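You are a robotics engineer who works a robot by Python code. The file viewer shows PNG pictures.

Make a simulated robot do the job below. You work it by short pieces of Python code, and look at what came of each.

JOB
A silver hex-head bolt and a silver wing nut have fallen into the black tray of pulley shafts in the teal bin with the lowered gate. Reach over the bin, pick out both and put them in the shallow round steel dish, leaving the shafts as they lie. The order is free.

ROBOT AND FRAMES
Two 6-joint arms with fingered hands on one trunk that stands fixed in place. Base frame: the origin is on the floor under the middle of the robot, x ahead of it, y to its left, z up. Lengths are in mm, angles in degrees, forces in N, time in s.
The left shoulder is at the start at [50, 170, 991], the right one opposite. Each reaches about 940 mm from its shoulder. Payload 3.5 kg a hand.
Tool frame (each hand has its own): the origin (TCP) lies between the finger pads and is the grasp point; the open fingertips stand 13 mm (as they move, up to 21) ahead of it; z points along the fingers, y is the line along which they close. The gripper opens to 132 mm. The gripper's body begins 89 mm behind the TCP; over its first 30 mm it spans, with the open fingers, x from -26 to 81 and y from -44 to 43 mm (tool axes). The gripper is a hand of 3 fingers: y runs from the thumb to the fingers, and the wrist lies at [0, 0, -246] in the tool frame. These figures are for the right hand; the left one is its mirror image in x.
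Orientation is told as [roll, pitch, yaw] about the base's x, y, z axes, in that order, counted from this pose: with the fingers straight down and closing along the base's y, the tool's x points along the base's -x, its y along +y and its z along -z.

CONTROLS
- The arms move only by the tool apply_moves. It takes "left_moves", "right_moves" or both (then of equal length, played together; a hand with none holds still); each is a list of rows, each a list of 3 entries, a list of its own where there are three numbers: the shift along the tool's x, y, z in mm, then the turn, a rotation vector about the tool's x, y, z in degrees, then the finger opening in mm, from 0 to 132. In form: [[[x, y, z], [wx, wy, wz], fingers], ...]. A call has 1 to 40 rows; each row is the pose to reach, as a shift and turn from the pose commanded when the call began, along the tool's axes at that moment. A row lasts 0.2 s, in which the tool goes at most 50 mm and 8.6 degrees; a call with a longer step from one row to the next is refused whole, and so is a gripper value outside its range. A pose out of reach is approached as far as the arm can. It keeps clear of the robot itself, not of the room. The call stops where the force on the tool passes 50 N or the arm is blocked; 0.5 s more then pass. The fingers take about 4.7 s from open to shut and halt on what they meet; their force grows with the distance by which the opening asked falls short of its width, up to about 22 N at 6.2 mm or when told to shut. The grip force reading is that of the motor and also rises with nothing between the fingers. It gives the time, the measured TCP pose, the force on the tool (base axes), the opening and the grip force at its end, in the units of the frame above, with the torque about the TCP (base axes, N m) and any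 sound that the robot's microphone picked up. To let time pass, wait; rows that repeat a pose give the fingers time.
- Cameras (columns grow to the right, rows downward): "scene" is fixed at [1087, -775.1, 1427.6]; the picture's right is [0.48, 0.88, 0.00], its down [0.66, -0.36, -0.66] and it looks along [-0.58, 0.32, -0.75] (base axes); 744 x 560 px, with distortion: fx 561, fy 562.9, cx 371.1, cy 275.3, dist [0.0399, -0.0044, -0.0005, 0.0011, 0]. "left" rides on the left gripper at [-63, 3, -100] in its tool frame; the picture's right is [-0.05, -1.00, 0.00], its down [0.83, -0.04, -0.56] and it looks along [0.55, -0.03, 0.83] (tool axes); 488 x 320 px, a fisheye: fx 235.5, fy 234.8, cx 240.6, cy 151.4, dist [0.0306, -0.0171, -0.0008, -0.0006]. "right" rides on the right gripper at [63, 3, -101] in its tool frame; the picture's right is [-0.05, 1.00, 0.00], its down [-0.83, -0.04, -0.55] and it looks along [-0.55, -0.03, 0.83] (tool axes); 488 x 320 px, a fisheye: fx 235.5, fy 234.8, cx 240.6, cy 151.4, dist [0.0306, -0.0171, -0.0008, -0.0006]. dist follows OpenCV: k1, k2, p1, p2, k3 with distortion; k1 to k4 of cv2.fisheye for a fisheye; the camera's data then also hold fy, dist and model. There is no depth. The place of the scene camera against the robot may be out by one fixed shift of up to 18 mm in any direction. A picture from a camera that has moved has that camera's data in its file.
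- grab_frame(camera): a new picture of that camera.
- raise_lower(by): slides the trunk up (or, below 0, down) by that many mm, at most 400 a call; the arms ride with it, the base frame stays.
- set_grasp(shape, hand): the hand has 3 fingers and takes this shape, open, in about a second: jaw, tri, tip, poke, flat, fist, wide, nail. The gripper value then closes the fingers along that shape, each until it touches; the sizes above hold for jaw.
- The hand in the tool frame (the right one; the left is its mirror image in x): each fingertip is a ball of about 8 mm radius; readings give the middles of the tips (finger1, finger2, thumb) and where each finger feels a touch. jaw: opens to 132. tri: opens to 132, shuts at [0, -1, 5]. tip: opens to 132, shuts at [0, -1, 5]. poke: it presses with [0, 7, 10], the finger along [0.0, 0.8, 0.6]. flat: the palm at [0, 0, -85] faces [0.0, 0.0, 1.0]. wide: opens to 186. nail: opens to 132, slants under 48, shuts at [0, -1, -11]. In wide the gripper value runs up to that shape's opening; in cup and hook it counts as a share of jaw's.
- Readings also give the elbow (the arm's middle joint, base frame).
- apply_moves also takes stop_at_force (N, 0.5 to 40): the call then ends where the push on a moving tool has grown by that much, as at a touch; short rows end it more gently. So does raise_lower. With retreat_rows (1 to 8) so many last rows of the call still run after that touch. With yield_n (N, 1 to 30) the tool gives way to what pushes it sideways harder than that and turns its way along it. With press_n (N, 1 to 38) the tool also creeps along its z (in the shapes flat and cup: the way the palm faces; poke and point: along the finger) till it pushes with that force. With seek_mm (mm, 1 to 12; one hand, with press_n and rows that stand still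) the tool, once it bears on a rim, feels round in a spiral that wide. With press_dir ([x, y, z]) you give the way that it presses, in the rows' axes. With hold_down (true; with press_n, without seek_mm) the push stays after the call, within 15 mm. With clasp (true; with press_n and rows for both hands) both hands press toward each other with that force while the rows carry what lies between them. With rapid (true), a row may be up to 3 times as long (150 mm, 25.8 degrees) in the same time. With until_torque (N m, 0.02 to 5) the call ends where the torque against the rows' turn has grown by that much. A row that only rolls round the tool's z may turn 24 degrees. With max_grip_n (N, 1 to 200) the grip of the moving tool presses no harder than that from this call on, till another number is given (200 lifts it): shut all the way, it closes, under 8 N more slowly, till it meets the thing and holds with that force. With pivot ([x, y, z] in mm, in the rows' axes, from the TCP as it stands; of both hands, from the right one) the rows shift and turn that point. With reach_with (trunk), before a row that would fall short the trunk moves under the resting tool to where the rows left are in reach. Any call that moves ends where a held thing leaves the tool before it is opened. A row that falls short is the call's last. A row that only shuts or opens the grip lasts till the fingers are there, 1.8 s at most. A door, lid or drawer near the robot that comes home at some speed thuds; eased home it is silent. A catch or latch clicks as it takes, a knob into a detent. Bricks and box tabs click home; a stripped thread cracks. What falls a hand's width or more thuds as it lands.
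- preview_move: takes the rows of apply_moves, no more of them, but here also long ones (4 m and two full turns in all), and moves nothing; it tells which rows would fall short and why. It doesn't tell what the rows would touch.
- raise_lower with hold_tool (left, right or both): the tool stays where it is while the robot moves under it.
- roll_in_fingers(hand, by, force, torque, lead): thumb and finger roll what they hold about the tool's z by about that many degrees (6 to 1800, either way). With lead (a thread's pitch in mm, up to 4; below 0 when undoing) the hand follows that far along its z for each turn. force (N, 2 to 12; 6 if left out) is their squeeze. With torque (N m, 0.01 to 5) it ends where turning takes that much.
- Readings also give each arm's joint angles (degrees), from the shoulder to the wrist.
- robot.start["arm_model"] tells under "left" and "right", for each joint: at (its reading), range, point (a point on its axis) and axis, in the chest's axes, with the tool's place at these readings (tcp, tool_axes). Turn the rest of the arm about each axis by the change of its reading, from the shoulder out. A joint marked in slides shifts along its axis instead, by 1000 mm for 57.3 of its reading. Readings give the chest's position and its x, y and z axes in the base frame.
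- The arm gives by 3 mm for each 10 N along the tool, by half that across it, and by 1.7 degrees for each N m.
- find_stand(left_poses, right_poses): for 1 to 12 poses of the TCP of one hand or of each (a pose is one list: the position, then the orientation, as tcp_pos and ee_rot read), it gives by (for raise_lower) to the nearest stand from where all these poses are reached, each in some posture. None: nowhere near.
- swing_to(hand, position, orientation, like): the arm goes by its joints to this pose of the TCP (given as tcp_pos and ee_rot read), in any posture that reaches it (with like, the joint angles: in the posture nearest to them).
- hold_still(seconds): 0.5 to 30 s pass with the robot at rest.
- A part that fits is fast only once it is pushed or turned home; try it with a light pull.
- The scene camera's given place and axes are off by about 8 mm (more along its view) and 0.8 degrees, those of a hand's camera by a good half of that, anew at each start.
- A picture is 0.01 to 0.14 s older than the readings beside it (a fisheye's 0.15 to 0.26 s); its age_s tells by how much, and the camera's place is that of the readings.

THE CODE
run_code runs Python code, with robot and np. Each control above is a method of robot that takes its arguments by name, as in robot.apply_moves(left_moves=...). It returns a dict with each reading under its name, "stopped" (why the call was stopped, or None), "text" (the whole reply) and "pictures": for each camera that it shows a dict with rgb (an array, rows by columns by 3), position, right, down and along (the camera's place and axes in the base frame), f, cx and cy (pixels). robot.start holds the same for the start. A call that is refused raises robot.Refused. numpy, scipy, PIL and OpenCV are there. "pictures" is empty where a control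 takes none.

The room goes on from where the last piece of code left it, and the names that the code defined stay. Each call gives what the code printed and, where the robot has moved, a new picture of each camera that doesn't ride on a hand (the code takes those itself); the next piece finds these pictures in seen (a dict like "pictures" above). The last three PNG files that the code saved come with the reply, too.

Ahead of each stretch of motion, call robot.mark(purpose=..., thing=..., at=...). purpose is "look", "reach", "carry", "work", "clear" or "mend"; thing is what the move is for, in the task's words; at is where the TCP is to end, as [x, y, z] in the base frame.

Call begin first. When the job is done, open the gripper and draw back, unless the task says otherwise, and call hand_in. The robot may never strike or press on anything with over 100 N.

Request:
begin()

```text
The code runs in /workdir/runs/start0.
time: 0.0
left_tcp_pos: [482.0, -52.6, 937.8]
left_ee_rot: [0.1, 0.0, -0.1]
left_contact_force: [-1.0, 0.6, 0.2]
left_ft_torque: [0.0, 0.01, -0.03]
left_opening: 131.8
left_grasp_force: 0.1
left_shape: jaw
left_fingertips: [[-12.3, 74.1, 5.2], [12.1, 74.3, 4.8], [0.2, -74.8, 4.1]]
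left_joint angles: [-27.3, 111.9, 0.0, 5.9, 0.0, -111.9, 117.3]
left_elbow: [398.4, -7.1, 1147.9]
right_tcp_pos: [220.9, -682.5, 841.9]
right_ee_rot: [0.0, 0.0, -0.1]
right_contact_force: [0.3, -0.1, 0.1]
right_ft_torque: [-0.02, -0.02, -0.03]
right_opening: 132.0
right_grasp_force: 0.0
right_shape: jaw
right_fingertips: [[11.2, 73.9, 5.0], [-11.8, 74.1, 4.8], [-0.2, -75.2, 5.2]]
right_joint angles: [71.6, 100.3, 0.0, 7.3, 0.0, -100.3, -161.6]
right_elbow: [188.7, -589.7, 1072.4]
trunk travel left (down, up): [-476.0, 234.0]
chest position: [0.2, -0.4, 990.4]
chest axes: [[1.0, 0.0, -0.0005], [0.0, 1.0, 0.0009], [0.0005, -0.0009, 1.0]]
at 0 s; pictures: scene
```

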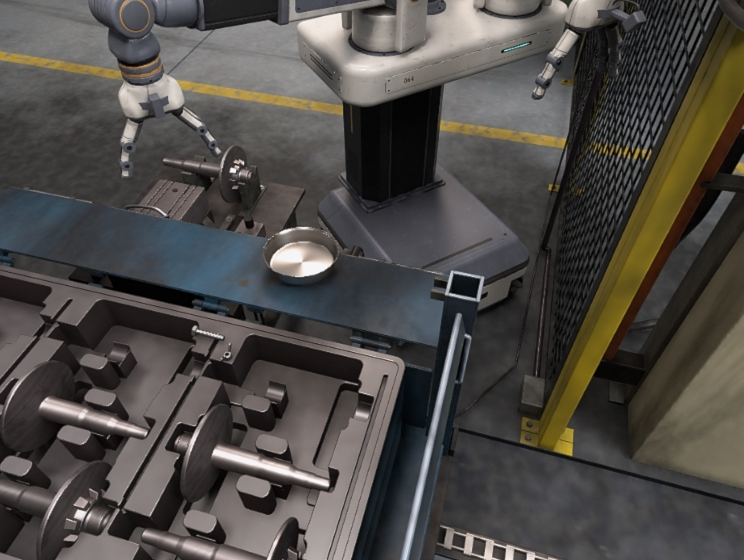

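```python
from PIL import Image
import cv2
print(robot.start.keys())
p=robot.start['pictures']['scene']
print({k:v for k,v in p.items() if k!='rgb'})
im=Image.fromarray(p['rgb'])
im.crop((160,290,280,390)).resize((1200,1000),Image.BICUBIC).save('a.png')
r=robot.grab_frame(camera='right')['pictures']['right']
l=robot.grab_frame(camera='left')['pictures']['left']
Image.fromarray(r['rgb']).resize((976,640),Image.BICUBIC).save('r.png')
Image.fromarray(l['rgb']).resize((976,640),Image.BICUBIC).save('l.png')
print({k:v for k,v in r.items() if k!='rgb'})
print(robot.start['arm_model'])
```

```text
dict_keys(['stopped', 'text', 'time', 'left_tcp_pos', 'left_ee_rot', 'left_contact_force', 'left_ft_torque', 'left_opening', 'left_grasp_force', 'left_shape', 'left_fingertips', 'left_joint angles', 'left_elbow', 'right_tcp_pos', 'right_ee_rot', 'right_contact_force', 'right_ft_torque', 'right_opening', 'right_grasp_force', 'right_shape', 'right_fingertips', 'right_joint angles', 'right_elbow', 'trunk travel left (down, up)', 'chest position', 'chest axes', 'pictures', 'arm_model'])
{'position': array([1087. , -775.1, 1427.6]), 'right': array([0.4828, 0.8757, 0.    ]), 'down': array([ 0.656 , -0.3617, -0.6624]), 'along': array([-0.5801,  0.3198, -0.7491]), 'f': 561.0, 'cx': 371.1, 'cy': 275.3, 'fy': 562.9, 'dist': array([ 0.0399, -0.0044, -0.0005,  0.0011,  0.    ]), 'model': 'radial', 'age_s': 0.043}
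{'position': array([ 158.3, -679.8,  942.5]), 'right': array([0.0521, 0.9986, 0.0017]), 'down': array([ 0.8316, -0.0442,  0.5535]), 'along': array([ 0.5529, -0.0274, -0.8328]), 'f': 235.5, 'cx': 240.6, 'cy': 151.4, 'fy': 234.8, 'dist': array([ 0.0306, -0.0171, -0.0008, -0.0006]), 'model': 'fisheye', 'age_s': 0.232}
{'left': {'at': [-27.26, 111.94, 0.0, 5.87, 0.0, -111.94, 117.26], 'range': [[-107.0, 107.0], [38.0, 138.0], [0.0, 0.0], [0.0, 16.0], [-164.0, 164.0], [-115.0, 115.0], [-172.0, 172.0]], 'point': [[49.6, 170.8, -129.4], [49.5, 170.9, 0.6], [296.9, 43.5, 112.9], [397.8, -8.4, 158.8], [397.8, -8.4, 158.8], [480.2, -50.9, 196.2], [480.3, -50.9, 131.2]], 'axis': [[-0.0005, 0.0009, 1.0], [-0.4581, -0.8889, 0.0006], [0.0, 0.0, 0.0], [0.8244, -0.4246, 0.3743], [-0.8244, 0.4246, -0.3743], [-0.458, -0.8889, 0.0006], [-0.0005, 0.0009, 1.0]], 'slides': [False, False, False, True, False, False, False], 'tcp': [480.4, -51.1, -50.2], 'tool_axes': [[-1.0, 0.0, -0.0005], [0.0, 1.0, -0.0009], [0.0005, -0.0009, -1.0]]}, 'right': {'at': [71.62, 100.32, 0.0, 7.35, -0.01, -100.32, -161.61], 'range': [[-107.0, 107.0], [38.0, 138.0], [0.0, 0.0], [0.0, 16.0], [-164.0, 164.0], [-115.0, 115.0], [-172.0, 172.0]], 'point': [[49.6, -169.2, -129.1], [49.5, -169.1, 0.9], [142.6, -449.1, 55.0], [188.6, -587.5, 81.7], [188.6, -587.5, 81.7], [219.6, -680.9, 99.7], [219.6, -680.9, 34.7]], 'axis': [[0.0005, -0.0009, -1.0], [-0.949, -0.3154, -0.0002], [0.0, 0.0, 0.0], [0.3102, -0.9334, 0.1802], [0.3102, -0.9334, 0.1802], [-0.949, -0.3154, -0.0001], [0.0004, -0.0011, -1.0]], 'slides': [False, False, False, True, False, False, False], 'tcp': [219.7, -681.1, -146.6], 'tool_axes': [[-1.0, 0.0001, -0.0004], [0.0001, 1.0, -0.0011], [0.0004, -0.0011, -1.0]]}}
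at 0 s; pictures: a.png, r.png, l.png
```

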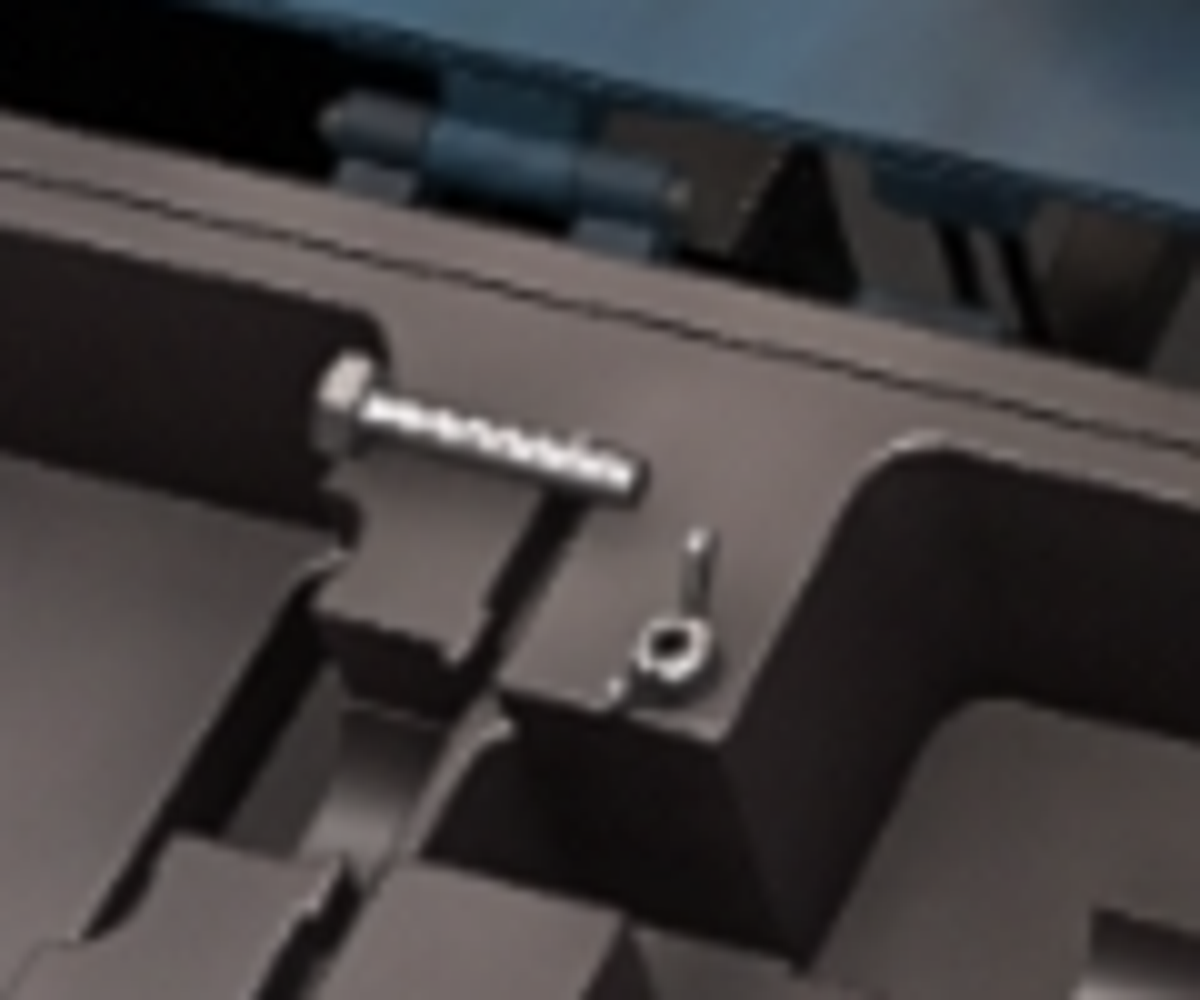

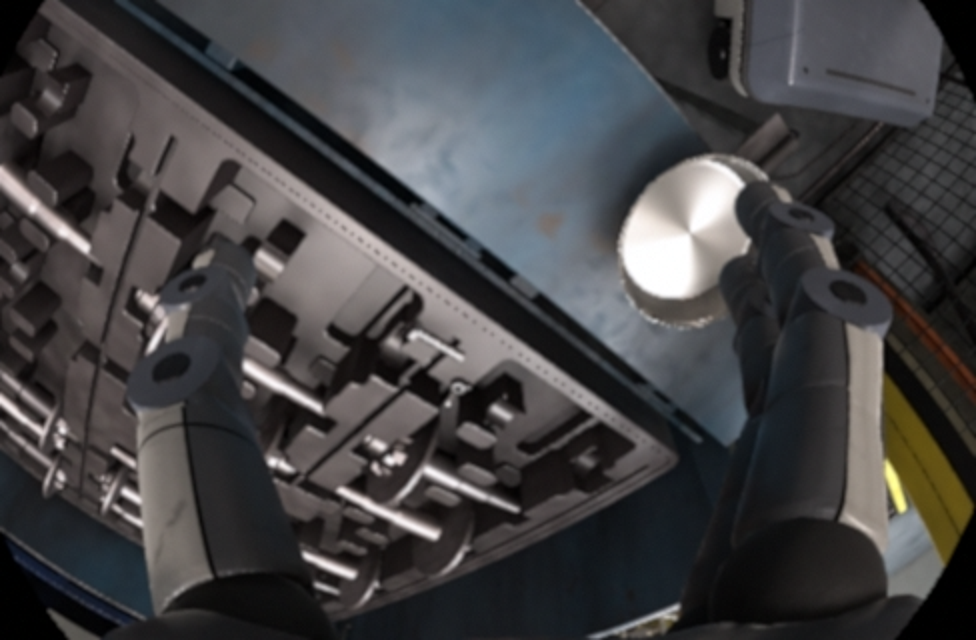

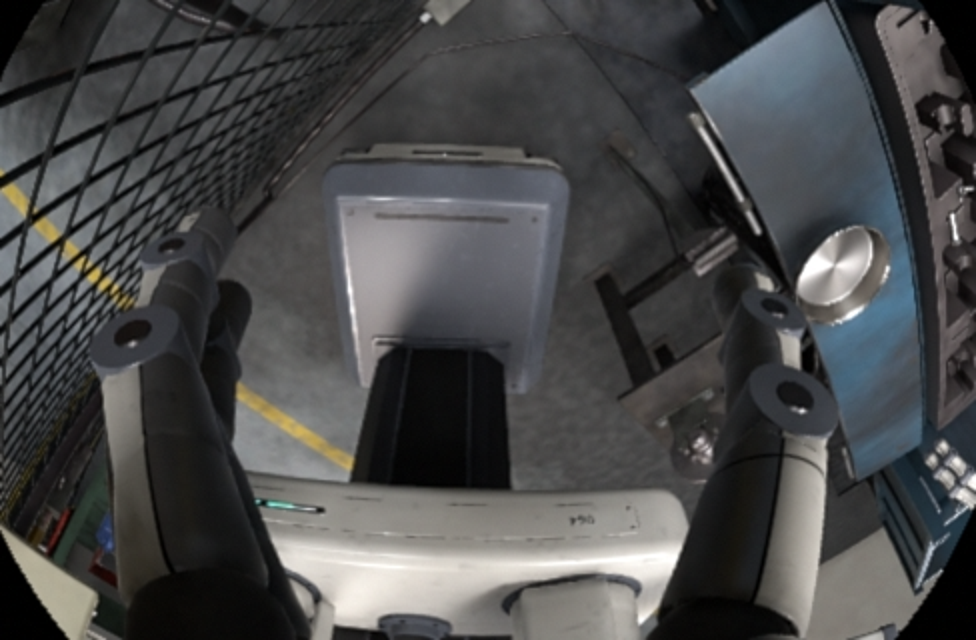

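```python
from scipy.spatial.transform import Rotation as Rot
def K(p): return np.array([[p['f'],0,p['cx']],[0,p.get('fy',p['f']),p['cy']],[0,0,1.]])
def Rc(p): return np.array([p['right'],p['down'],p['along']]).T
def ray(p,uv):
    pt=np.array([[uv]],float)
    if p['model']=='fisheye': n=cv2.fisheye.undistortPoints(pt,K(p),np.array(p['dist'],float))[0,0]
    else: n=cv2.undistortPoints(pt,K(p),np.array(p['dist'],float))[0,0]
    d=Rc(p)@np.array([n[0],n[1],1.]); return np.array(p['position'],float),d/np.linalg.norm(d)
def proj(p,X):
    X=np.atleast_2d(np.array(X,float)); c=(X-p['position'])@Rc(p)
    if p['model']=='fisheye': u=cv2.fisheye.projectPoints(c[None],np.zeros(3),np.zeros(3),K(p),np.array(p['dist'],float))[0]
    else: u=cv2.projectPoints(c,np.zeros(3),np.zeros(3),K(p),np.array(p['dist'],float))[0]
    return u.reshape(-1,2)
def tri(*obs):
    A=np.zeros((3,3));b=np.zeros(3);rs=[ray(p,uv) for p,uv in obs]
    for o,d in rs:
        M=np.eye(3)-np.outer(d,d);A+=M;b+=M@o
    X=np.linalg.solve(A,b)
    return X.round(1),[round(float(np.linalg.norm(np.cross(X-o,d))),1) for o,d in rs]
def onz(p,uv,z):
    o,d=ray(p,uv);return o+d*(z-o[2])/d[2]
def crop(p,box,s,name):
    im=Image.fromarray(p['rgb']).crop(box);im.resize((im.width*s,im.height*s),Image.BICUBIC).save(name)
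S0=p;R0=r;L0=l
crop(R0,(180,140,260,220),12,'r.png')
crop(L0,(388,90,488,190),10,'l.png')
crop(S0,(245,210,355,300),10,'a.png')
```

```text
at 0 s; pictures: r.png, l.png, a.png
```

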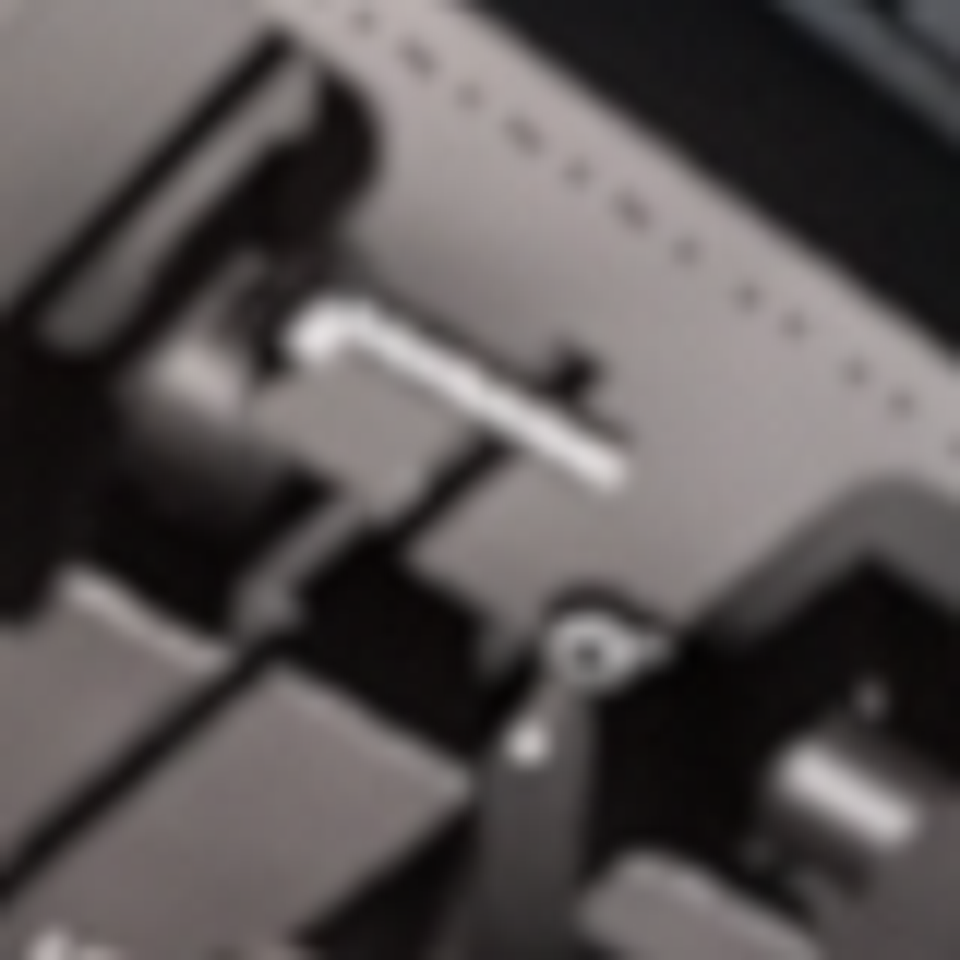

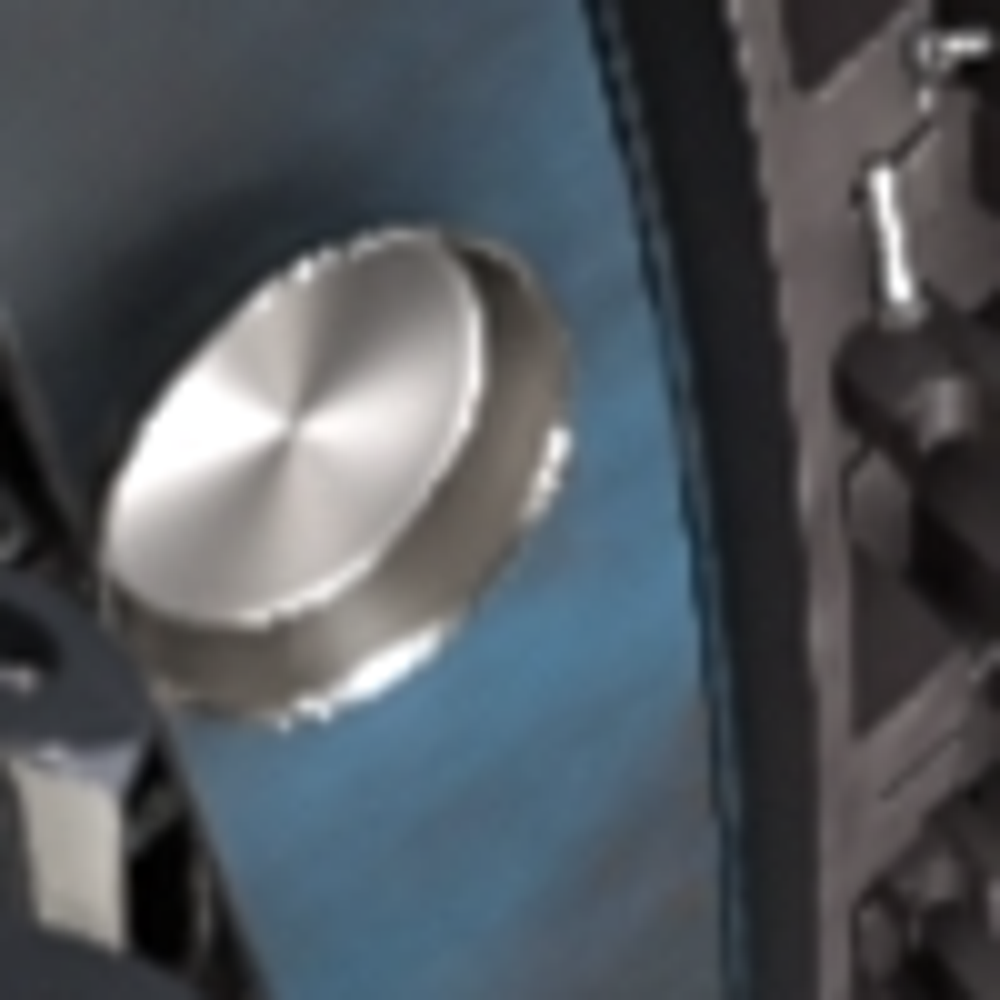

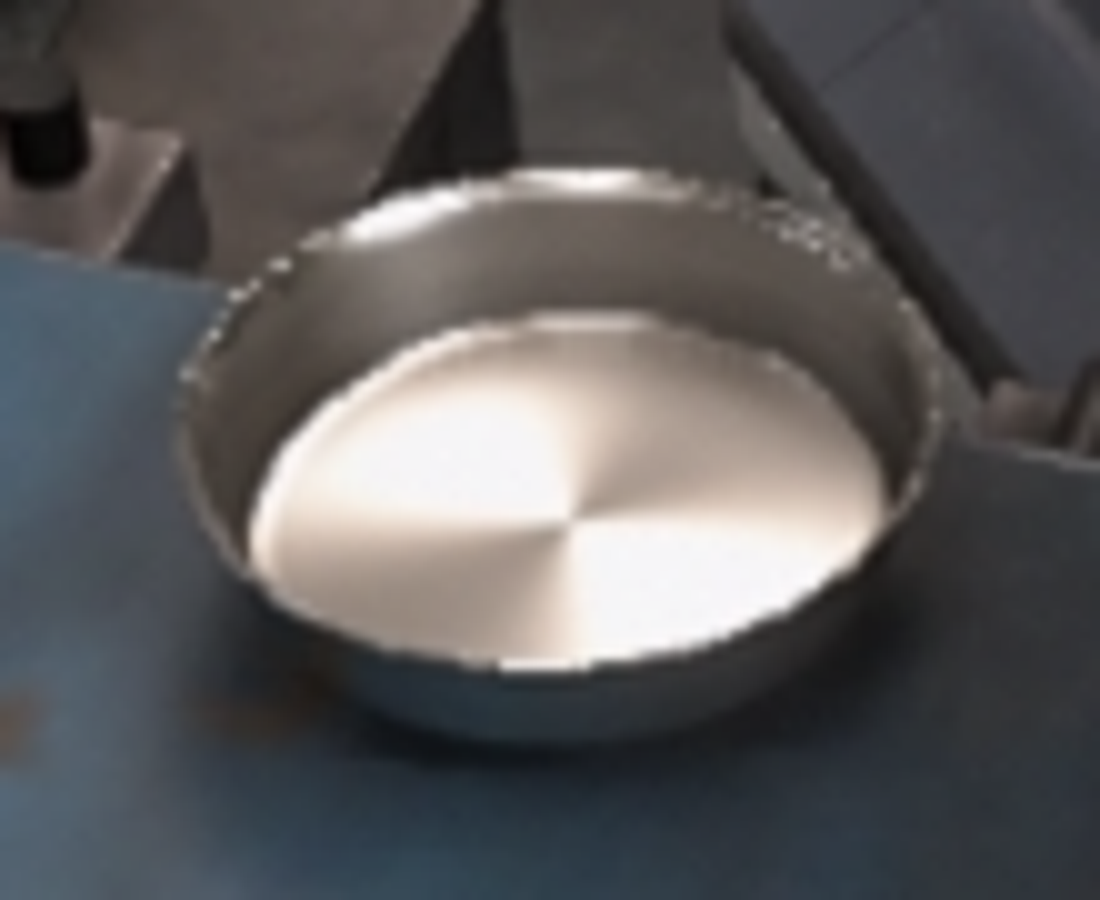

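```python
def c2(box,s,x,y): return (box[0]+x/s-0.5,box[1]+y/s-0.5)
s1=lambda x,y:(S0,c2((160,290),10,x,y))
r1=lambda x,y:(R0,c2((180,140),12,x,y))
l1=lambda x,y:(L0,c2((388,90),10,x,y))
print('nut',tri(s1(672,643),r1(588,652)), tri(s1(672,643),r1(588,652),l1(935,50)),tri(r1(588,652),l1(935,50)))
print('bolt tip',tri(s1(640,478),r1(620,468)),tri(r1(620,468),l1(878,165)))
print('bolt head',tri(s1(342,402),r1(318,322)),tri(r1(318,322),l1(900,305)))
print('wing1',tri(s1(700,540),r1(660,645)),'wing2',tri(s1(617,688),r1(527,742)))
ds=(S0,c2((245,210),10,572,520));dl=l1(295,435);dr=(R0,(692/2-.5,232/2-.5))
print('dish',tri(ds,dr),tri(dl,dr),tri(ds,dl,dr))
```

```text
nut (array([ 485.5, -725.9,  601. ]), [5.4, 5.4]) (array([ 485. , -727.3,  606.7]), [5.3, 7.8, 5.6]) (array([ 481.8, -722. ,  611.8]), [5.1, 5.1])
bolt tip (array([ 447.4, -718.4,  598.5]), [6.1, 6.1]) (array([ 443.2, -713.8,  611. ]), [5.0, 5.0])
bolt head (array([ 411.2, -760.7,  605. ]), [5.5, 5.5]) (array([ 406.3, -754.3,  615.4]), [2.3, 2.3])
wing1 (array([ 474.7, -714. ,  611.1]), [6.5, 6.5]) wing2 (array([ 496.9, -737.3,  610.6]), [5.8, 5.8])
dish (array([ 328.7, -512.5,  585.1]), [9.0, 9.0]) (array([ 326.9, -513.6,  601.6]), [6.1, 6.1]) (array([ 329.7, -517.3,  593.7]), [9.8, 6.0, 11.1])
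at 0 s; pictures: none, as the robot has not moved
```

```python
for poses in ([[427,-737,605,0,0,48]],[[484,-725,605,0,0,-46]],[[427,-737,605,0,0,48],[427,-737,720,0,0,48],[329,-514,600,0,0,48],[329,-514,700,0,0,0]]):
    print(robot.find_stand(right_poses=poses)['text'])
print('post',onz(S0,(465,285),700),onz(S0,(465,285),800))
print('fence foot',onz(S0,(548,440),0), onz(S0,(556,190),0),onz(S0,(566,82),0))
print('stand corner',tri((S0,(304,190)),(L0,(722/2,332/2))),tri((S0,(304,190)),(L0,(620/2,402/2))))
print('pulley',tri((S0,(240,175)),(L0,(700/2,445/2))))
crop(S0,(480,0,744,260),4,'a.png')
crop(S0,(100,0,460,260),3,'b.png')
```

```text
by: None
by: None
by: None
post [ 619.99524244 -335.09713767  700.        ] [ 684.17951368 -395.57031831  800.        ]
fence foot [725.33383303 -34.21579852   0.        ] [-57.88075538 678.18180276   0.        ] [-648.74979594 1250.9467738     0.        ]
stand corner (array([ 163.3, -421.2,  573.2]), [31.9, 31.9]) (array([ -79.5, -351.3,  413.7]), [9.9, 9.9])
pulley (array([-115. , -509.2,  501.3]), [9.3, 9.3])
at 0 s; pictures: scene, a.png, b.png
```

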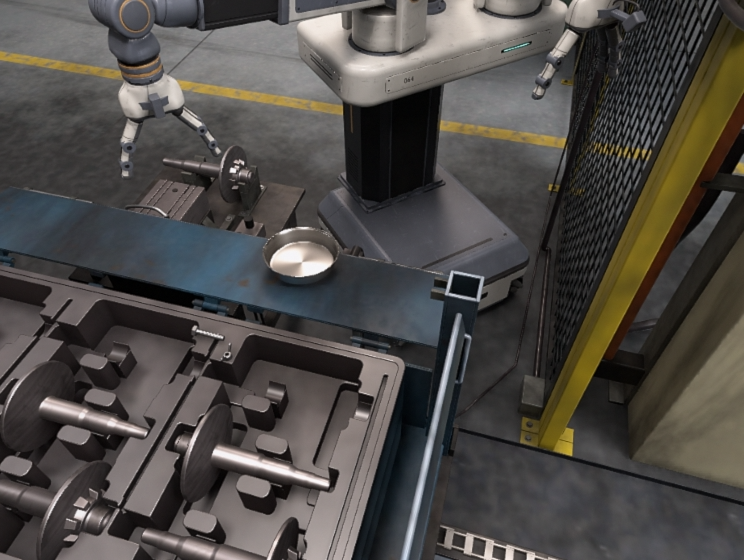

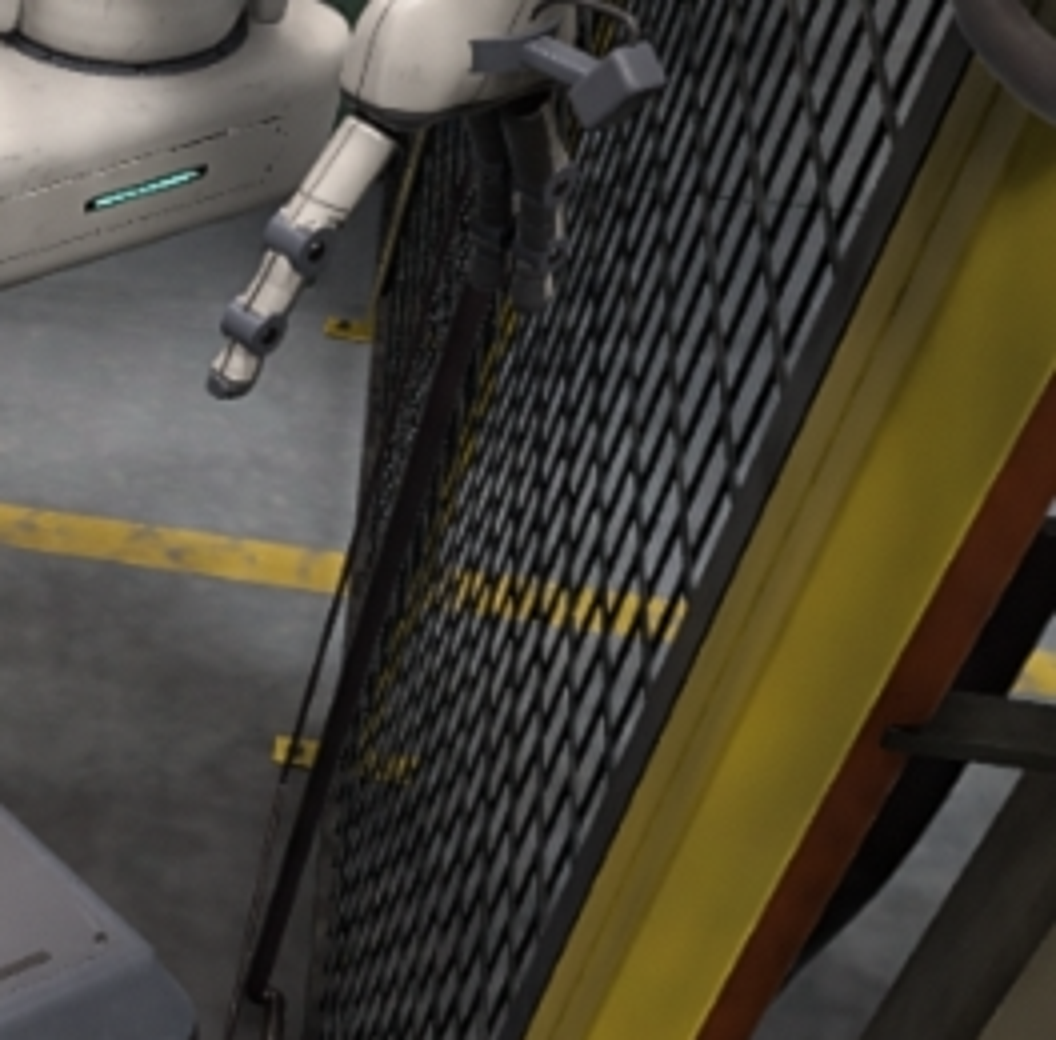

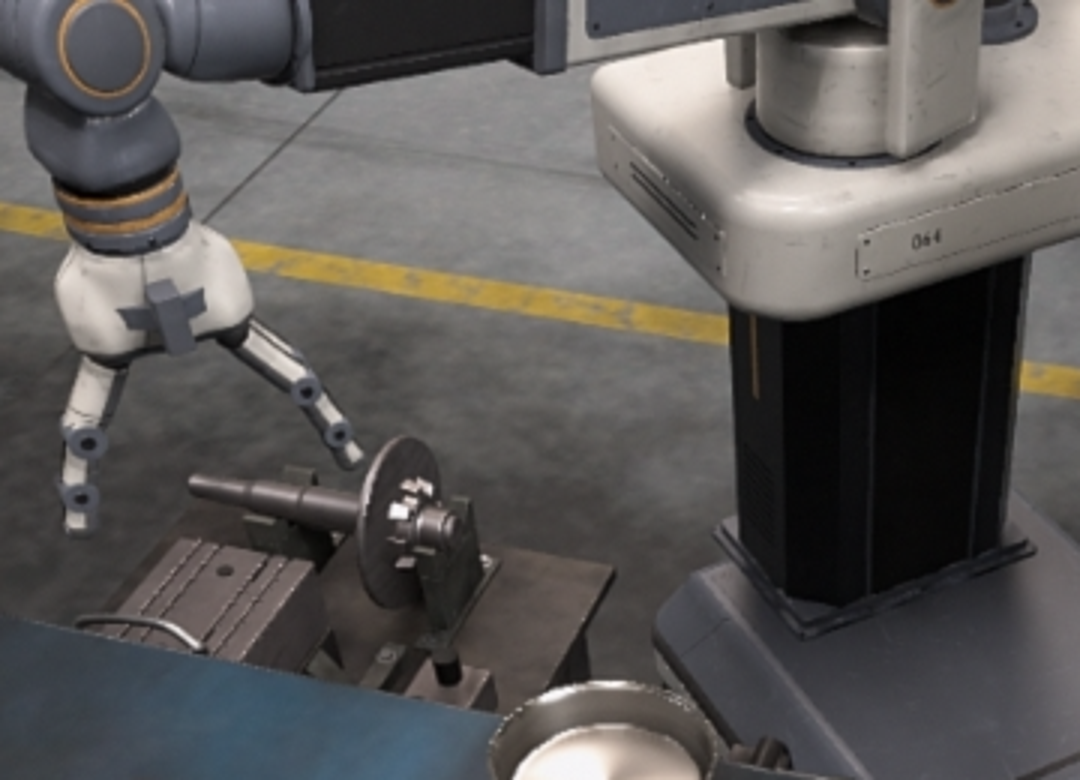

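```python
R00=np.diag([-1.,1,-1])
def Rt(rpy): return Rot.from_euler('xyz',rpy,degrees=True).as_matrix()@R00
def rpy_of(R): return Rot.from_matrix(R@R00).as_euler('xyz',degrees=True)
def lean(yaw,ang,dirdeg):
    # fingers point outward (towards dirdeg) by ang
    d=np.radians(dirdeg); ax=np.array([np.sin(d),-np.cos(d),0])
    return Rot.from_rotvec(ax*np.radians(ang)).as_matrix()@Rt([0,0,yaw])
print(lean(0,10,0)[:,2])
for name,P,yaw in (('bolt',[427,-737,605],-132),('nut',[484,-725,605],-46),('dish',[329,-514,600],-90)):
    for a in (0,2,4,6,8,12,16):
        R=lean(yaw,a,-54)
        print(name,a,robot.find_stand(right_poses=[list(map(float,P))+rpy_of(R).tolist()])['text'])
Pc=np.array(robot.start['right_tcp_pos']);Rcur=Rt(robot.start['right_ee_rot'])
def row(P,R,g,P0,R0_): return [(R0_.T@(np.array(P)-P0)).tolist(),np.degrees(Rot.from_matrix(R0_.T@R).as_rotvec()).tolist(),g]
print(robot.preview_move(right_moves=[row([427,-737,720],Rt([0,0,-132]),40,Pc,Rcur),row([427,-737,605],Rt([0,0,-132]),40,Pc,Rcur)])['text'])
print(robot.preview_move(right_moves=[row([484,-725,720],Rt([0,0,-46]),40,Pc,Rcur),row([484,-725,605],Rt([0,0,-46]),40,Pc,Rcur)])['text'])
```

```text
[ 0.17364818  0.         -0.98480775]
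bolt 0 by: None
bolt 2 by: None
bolt 4 by: None
bolt 6 by: -100.0
bolt 8 by: -100.0
bolt 12 by: -100.0
bolt 16 by: -100.0
nut 0 by: None
nut 2 by: None
nut 4 by: None
nut 6 by: None
nut 8 by: None
nut 12 by: -100.0
nut 16 by: -100.0
dish 0 by: 0.0
dish 2 by: 0.0
dish 4 by: 0.0
dish 6 by: 0.0
dish 8 by: 0.0
dish 12 by: -400.0
dish 16 by: -400.0
every row is in reach
right fingertips at the last pose, as now bent (base frame): [[489.0, -777.0, 601.0], [473.0, -794.0, 601.0], [370.0, -686.0, 602.0]]
right hand would fall short: row 1, 2 (row 1: joint 3 at its end (1 is at the shoulder); short by 4.0 mm and 1.0 degrees; no clear posture reaches the last pose from here; it does with the tool turned by [-22.0, -21.0, 0.0] degrees about the base axes; with reach_with the robot looks for a place from which the rows are in reach)
right fingertips at the last pose, as now bent (base frame): [[528.0, -664.0, 601.0], [545.0, -681.0, 601.0], [429.0, -776.0, 602.0]]
at 0 s; pictures: scene
```

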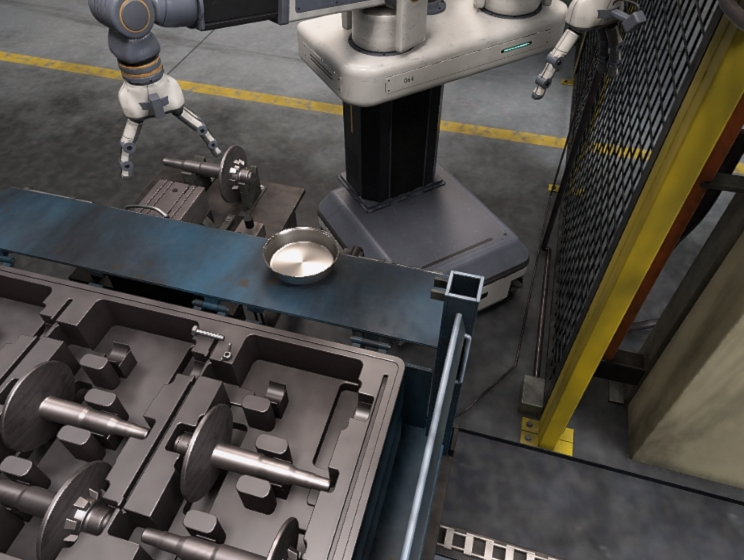

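```python
last=None
def show(r,keys=('time','stopped','right_tcp_pos','right_ee_rot','right_contact_force','right_opening','right_grasp_force','right_fingertips','right_joint angles','chest position')):
    global last
    last=r
    for k in keys: print(k,r.get(k))
    for k in r:
        if 'touch' in k or 'sound' in k: print(k,r[k])
def cur(): return np.array(last['right_tcp_pos'],float),Rt(last['right_ee_rot'])
def grab(name=None,s=2):
    p=robot.grab_frame(camera='right')['pictures']['right']
    if name: crop(p,(0,0,488,320),s,name)
    return p
from scipy.special import comb
def path(ctrl,R1,g0,g1,n):
    P0,Ra=cur(); C=np.array([P0]+[np.array(c,float) for c in ctrl]); m=len(C)-1
    rv=Rot.from_matrix(Ra.T@R1).as_rotvec(); rows=[]
    for i in range(1,n+1):
        t=i/n; s=0.5*t+0.5*(3*t*t-2*t**3)
        P=sum(comb(m,k)*s**k*(1-s)**(m-k)*C[k] for k in range(m+1))
        rows.append(row(P,Ra@Rot.from_rotvec(rv*s).as_matrix(),float(g0+(g1-g0)*t),P0,Ra))
    return rows
robot.mark(purpose='reach',thing='silver wing nut',at=[484,-725,605])
show(robot.set_grasp(shape='nail',hand='right'))
print(last['text'])
show(robot.raise_lower(by=-100))
R1=grab('r1.png')
rows=path([[380,-700,745],[478,-717,690]],lean(-46,5,-52),132,55,14)
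print(robot.preview_move(right_moves=rows)['text'])
```

```text
time 0.9
stopped None
right_tcp_pos [220.8, -682.1, 842.3]
right_ee_rot [0.1, 0.1, -0.1]
right_contact_force [-0.1, 0.1, -0.4]
right_opening 132.0
right_grasp_force 0.0
right_fingertips [[11.2, 73.9, 5.0], [-11.8, 74.1, 4.8], [-0.2, -75.2, 5.2]]
right_joint angles [71.6, 100.4, 0.0, 7.3, 0.0, -100.4, -161.6]
chest position [0.2, -0.4, 990.4]
time: 0.9
left_tcp_pos: [482.1, -52.1, 937.8]
left_ee_rot: [0.1, 0.1, -0.1]
left_contact_force: [0.2, 0.7, -0.4]
left_ft_torque: [0.02, 0.0, 0.01]
left_opening: 131.8
left_grasp_force: 0.1
left_shape: jaw
left_fingertips: [[-12.3, 74.1, 5.2], [12.1, 74.3, 4.8], [0.2, -74.8, 4.1]]
left_joint angles: [-27.2, 111.9, 0.0, 5.9, 0.0, -112.0, 117.2]
left_elbow: [398.4, -7.1, 1147.9]
right_tcp_pos: [220.8, -682.1, 842.3]
right_ee_rot: [0.1, 0.1, -0.1]
right_contact_force: [-0.1, 0.1, -0.4]
right_ft_torque: [0.04, 0.03, 0.03]
right_opening: 132.0
right_grasp_force: 0.0
right_shape: nail
right_fingertips: [[11.2, 73.9, 5.0], [-11.8, 74.1, 4.8], [-0.2, -75.2, 5.2]]
right_joint angles: [71.6, 100.4, 0.0, 7.3, 0.0, -100.4, -161.6]
right_elbow: [188.8, -589.1, 1069.1]
trunk travel left (down, up): [-476.0, 234.0]
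chest position: [0.2, -0.4, 990.4]
chest axes: [[1.0, 0.0, -0.0005], [0.0, 1.0, 0.0009], [0.0005, -0.0009, 1.0]]
time 2.6
stopped None
right_tcp_pos [221.7, -681.6, 741.6]
right_ee_rot [0.1, 0.0, -0.1]
right_contact_force [0.5, -0.8, -0.6]
right_opening 132.0
right_grasp_force 0.0
right_fingertips [[11.2, 73.9, 5.0], [-11.8, 74.1, 4.8], [-0.2, -75.2, 5.2]]
right_joint angles [71.6, 100.4, 0.0, 7.4, 0.0, -100.5, -161.6]
chest position [-0.2, -2.0, 888.5]
every row is in reach
right fingertips at the last pose, as now bent (base frame): [[522.0, -657.0, 684.0], [538.0, -674.0, 687.0], [423.0, -769.0, 688.0]]
at 3 s; pictures: scene, r1.png
```

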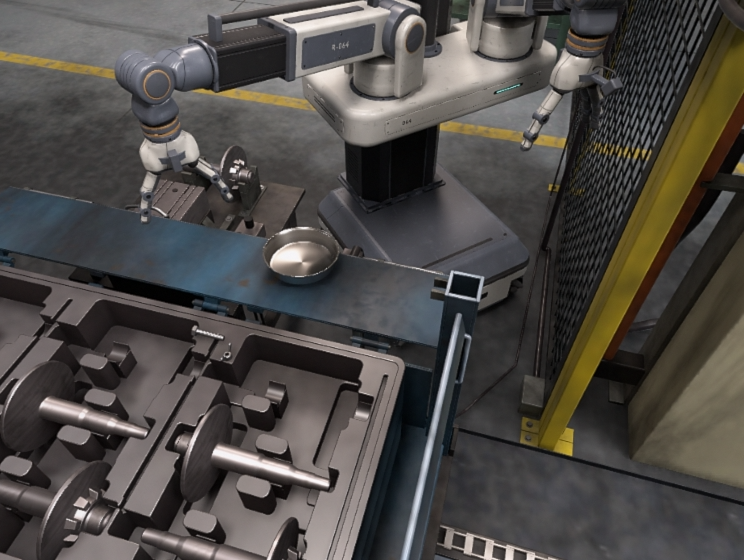

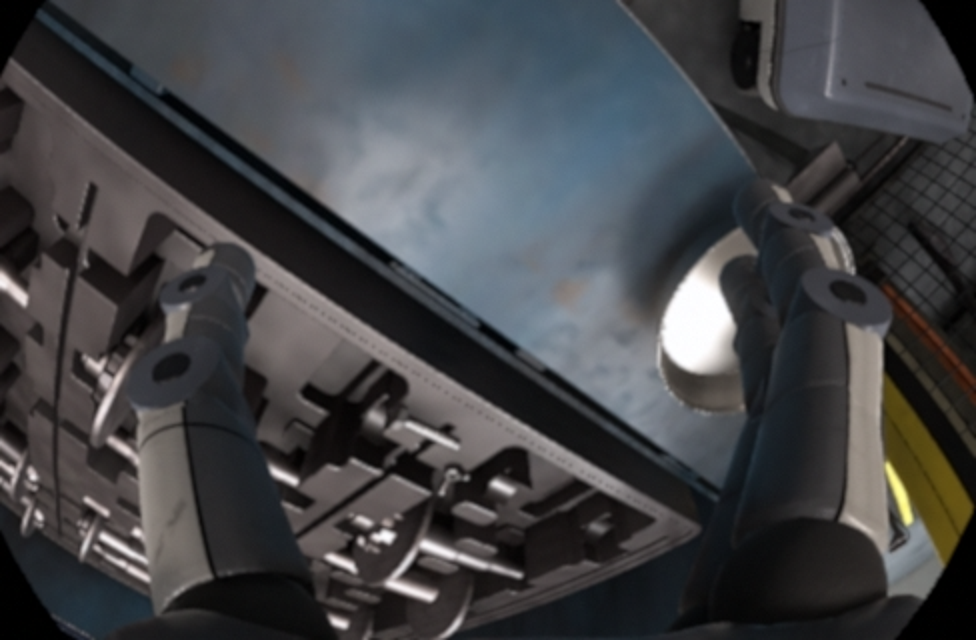

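```python
rows=path([[380,-700,745],[478,-717,685]],lean(-46,5,-52),132,46,15)
show(robot.apply_moves(right_moves=rows))
R2=grab('r2.png')
print(R2['position'],proj(R2,[[484,-725,608],[427,-737,605]]))
```

```text
time 6.3
stopped None
right_tcp_pos [477.2, -717.1, 686.2]
right_ee_rot [-0.4, -4.9, -45.8]
right_contact_force [0.1, 0.1, -0.1]
right_opening 47.6
right_grasp_force 3.0
right_fingertips [[12.2, 30.7, -10.8], [-12.6, 31.1, -10.6], [0.4, -32.3, -11.4]]
right_joint angles [52.0, 93.7, 0.0, 14.5, 0.1, -88.8, -96.1]
chest position [0.1, -2.1, 888.5]
[ 429.7 -663.2  782. ] [[241.60748458  97.03064178]
 [176.64773159  64.26070734]]
at 6 s; pictures: scene, r2.png
```

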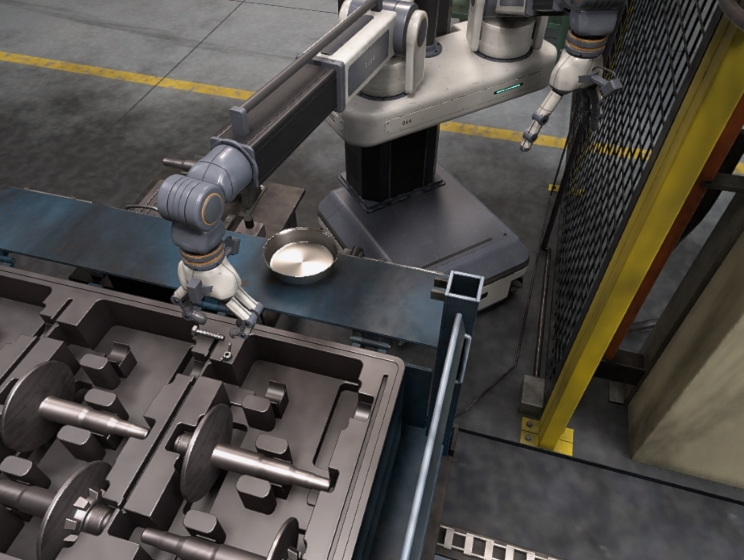

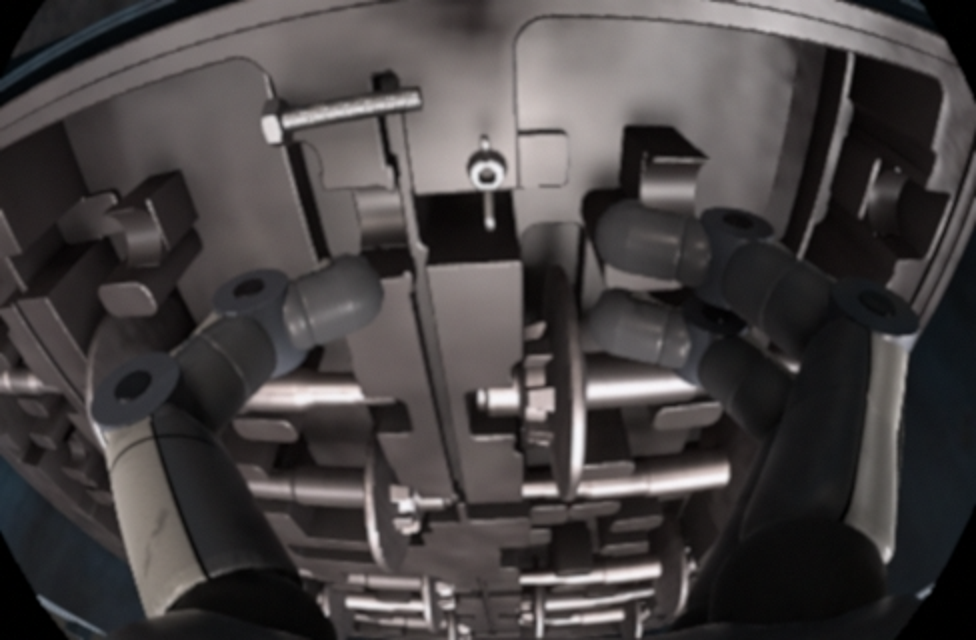

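```python
crop(R2,(120,20,300,130),7,'a.png')
crop(R1,(185,190,255,260),12,'b.png')
crop(seen['scene'],(160,250,280,380),8,'c.png')
print(R2['age_s'])
```

```text
0.237
at 6 s; pictures: a.png, b.png, c.png
```

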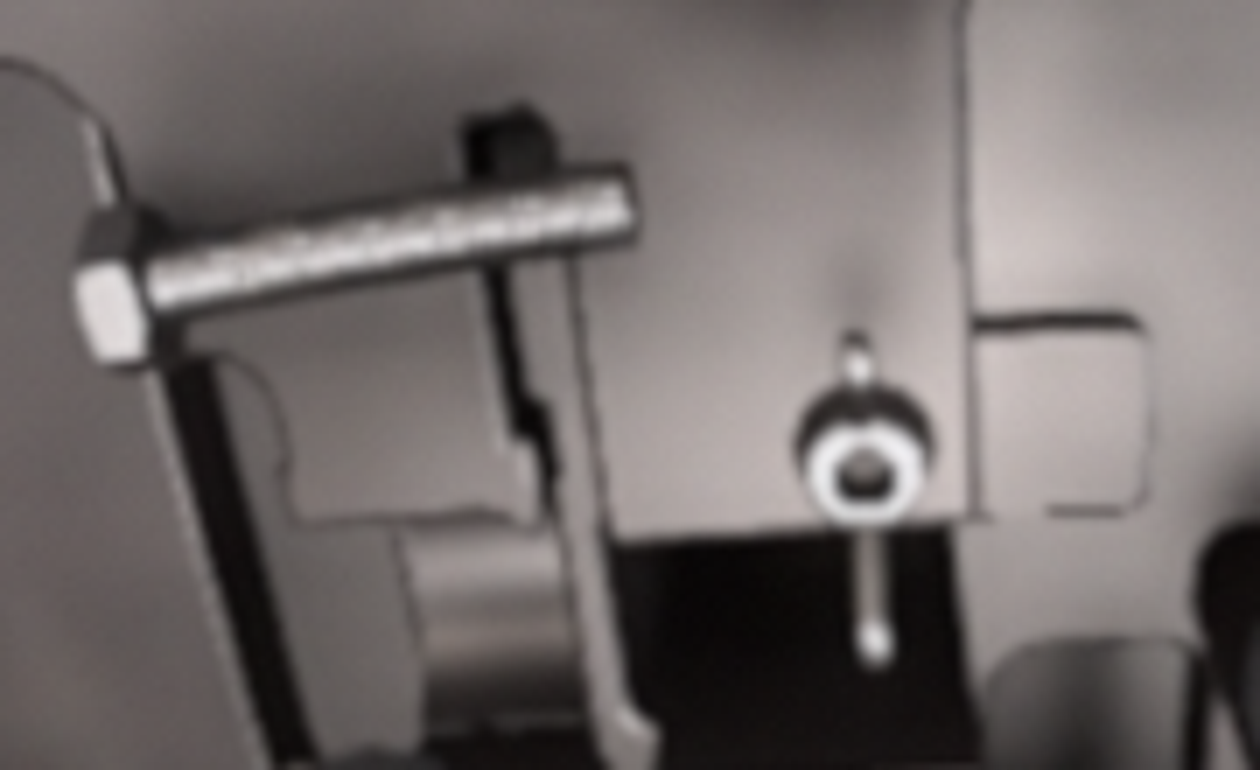

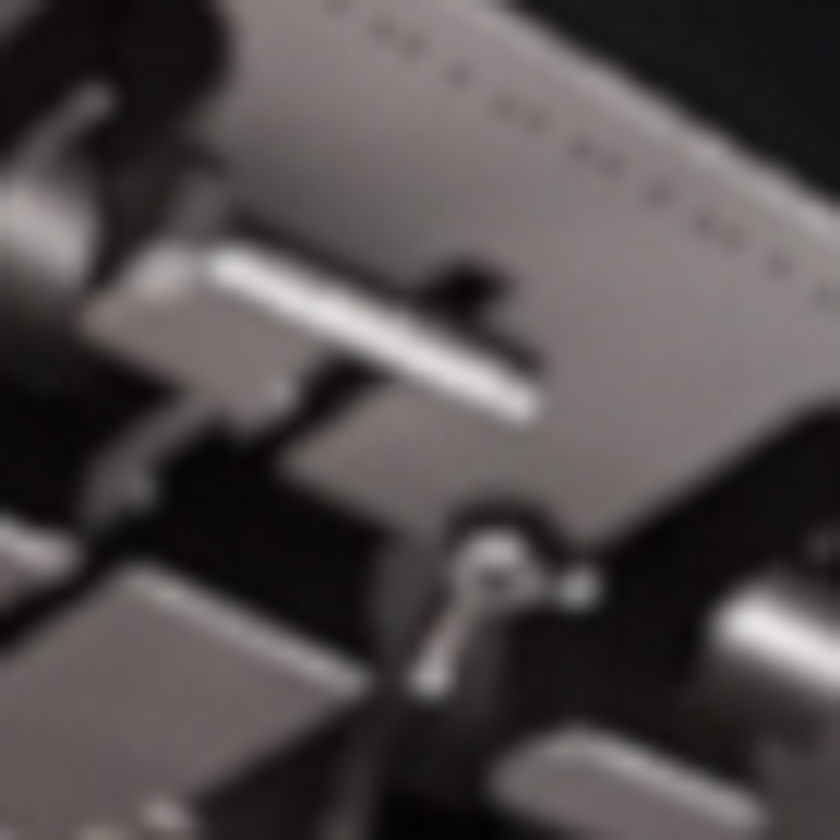

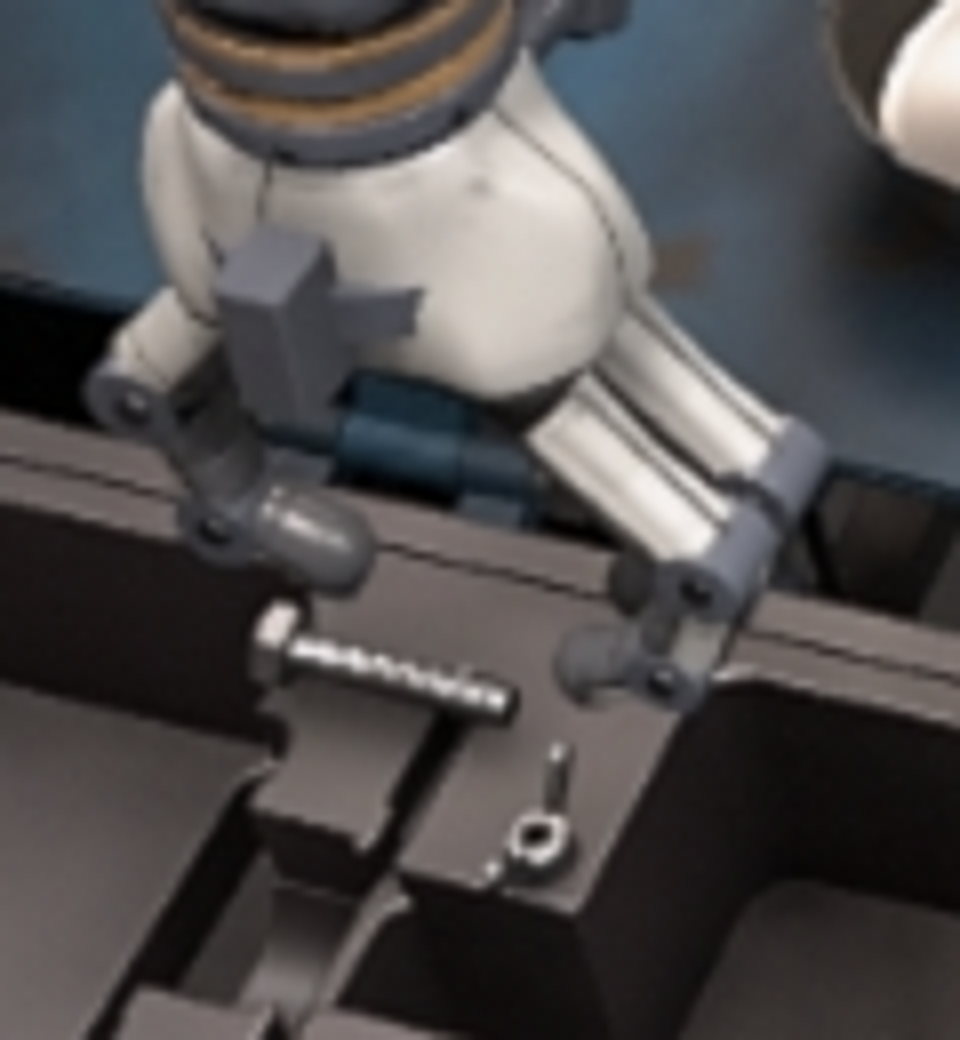

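```python
from PIL import ImageDraw
S2=seen['scene']; st2=last
def tips(st):
    return np.array(st['right_tcp_pos'])+np.array(st['right_fingertips'])@Rt(st['right_ee_rot']).T
def overlay(p,box,s,name,balls=(),pts=()):
    im=Image.fromarray(p['rgb']).crop(box);im=im.resize((im.width*s,im.height*s),Image.BICUBIC)
    im=im.point(lambda v:int(255*(v/255)**0.7));d=ImageDraw.Draw(im)
    for X in balls:
        u=(proj(p,X)[0]+.5-box[:2])*s; rr=8/np.linalg.norm(X-p['position'])*p['f']*s
        d.ellipse([u[0]-rr,u[1]-rr,u[0]+rr,u[1]+rr],outline='red');print(name,u.round(),round(rr))
    for X in pts:
        u=(proj(p,X)[0]+.5-box[:2])*s; d.ellipse([u[0]-3,u[1]-3,u[0]+3,u[1]+3],fill='lime')
    im.save(name)
overlay(R2,(140,80,360,200),6,'a.png',tips(st2))
overlay(S2,(180,295,260,350),14,'b.png',tips(st2))
overlay(S0,(110,130,240,190),10,'c.png',tips(robot.start))
```

```text
a.png [1015.  312.] 105
a.png [988. 566.] 93
a.png [213. 479.] 98
b.png [890. 254.] 66
b.png [796. 408.] 67
b.png [352. 195.] 65
c.png [1058.   82.] 42
c.png [1102.  148.] 43
c.png [221. 365.] 43
at 6 s; pictures: a.png, b.png, c.png
```

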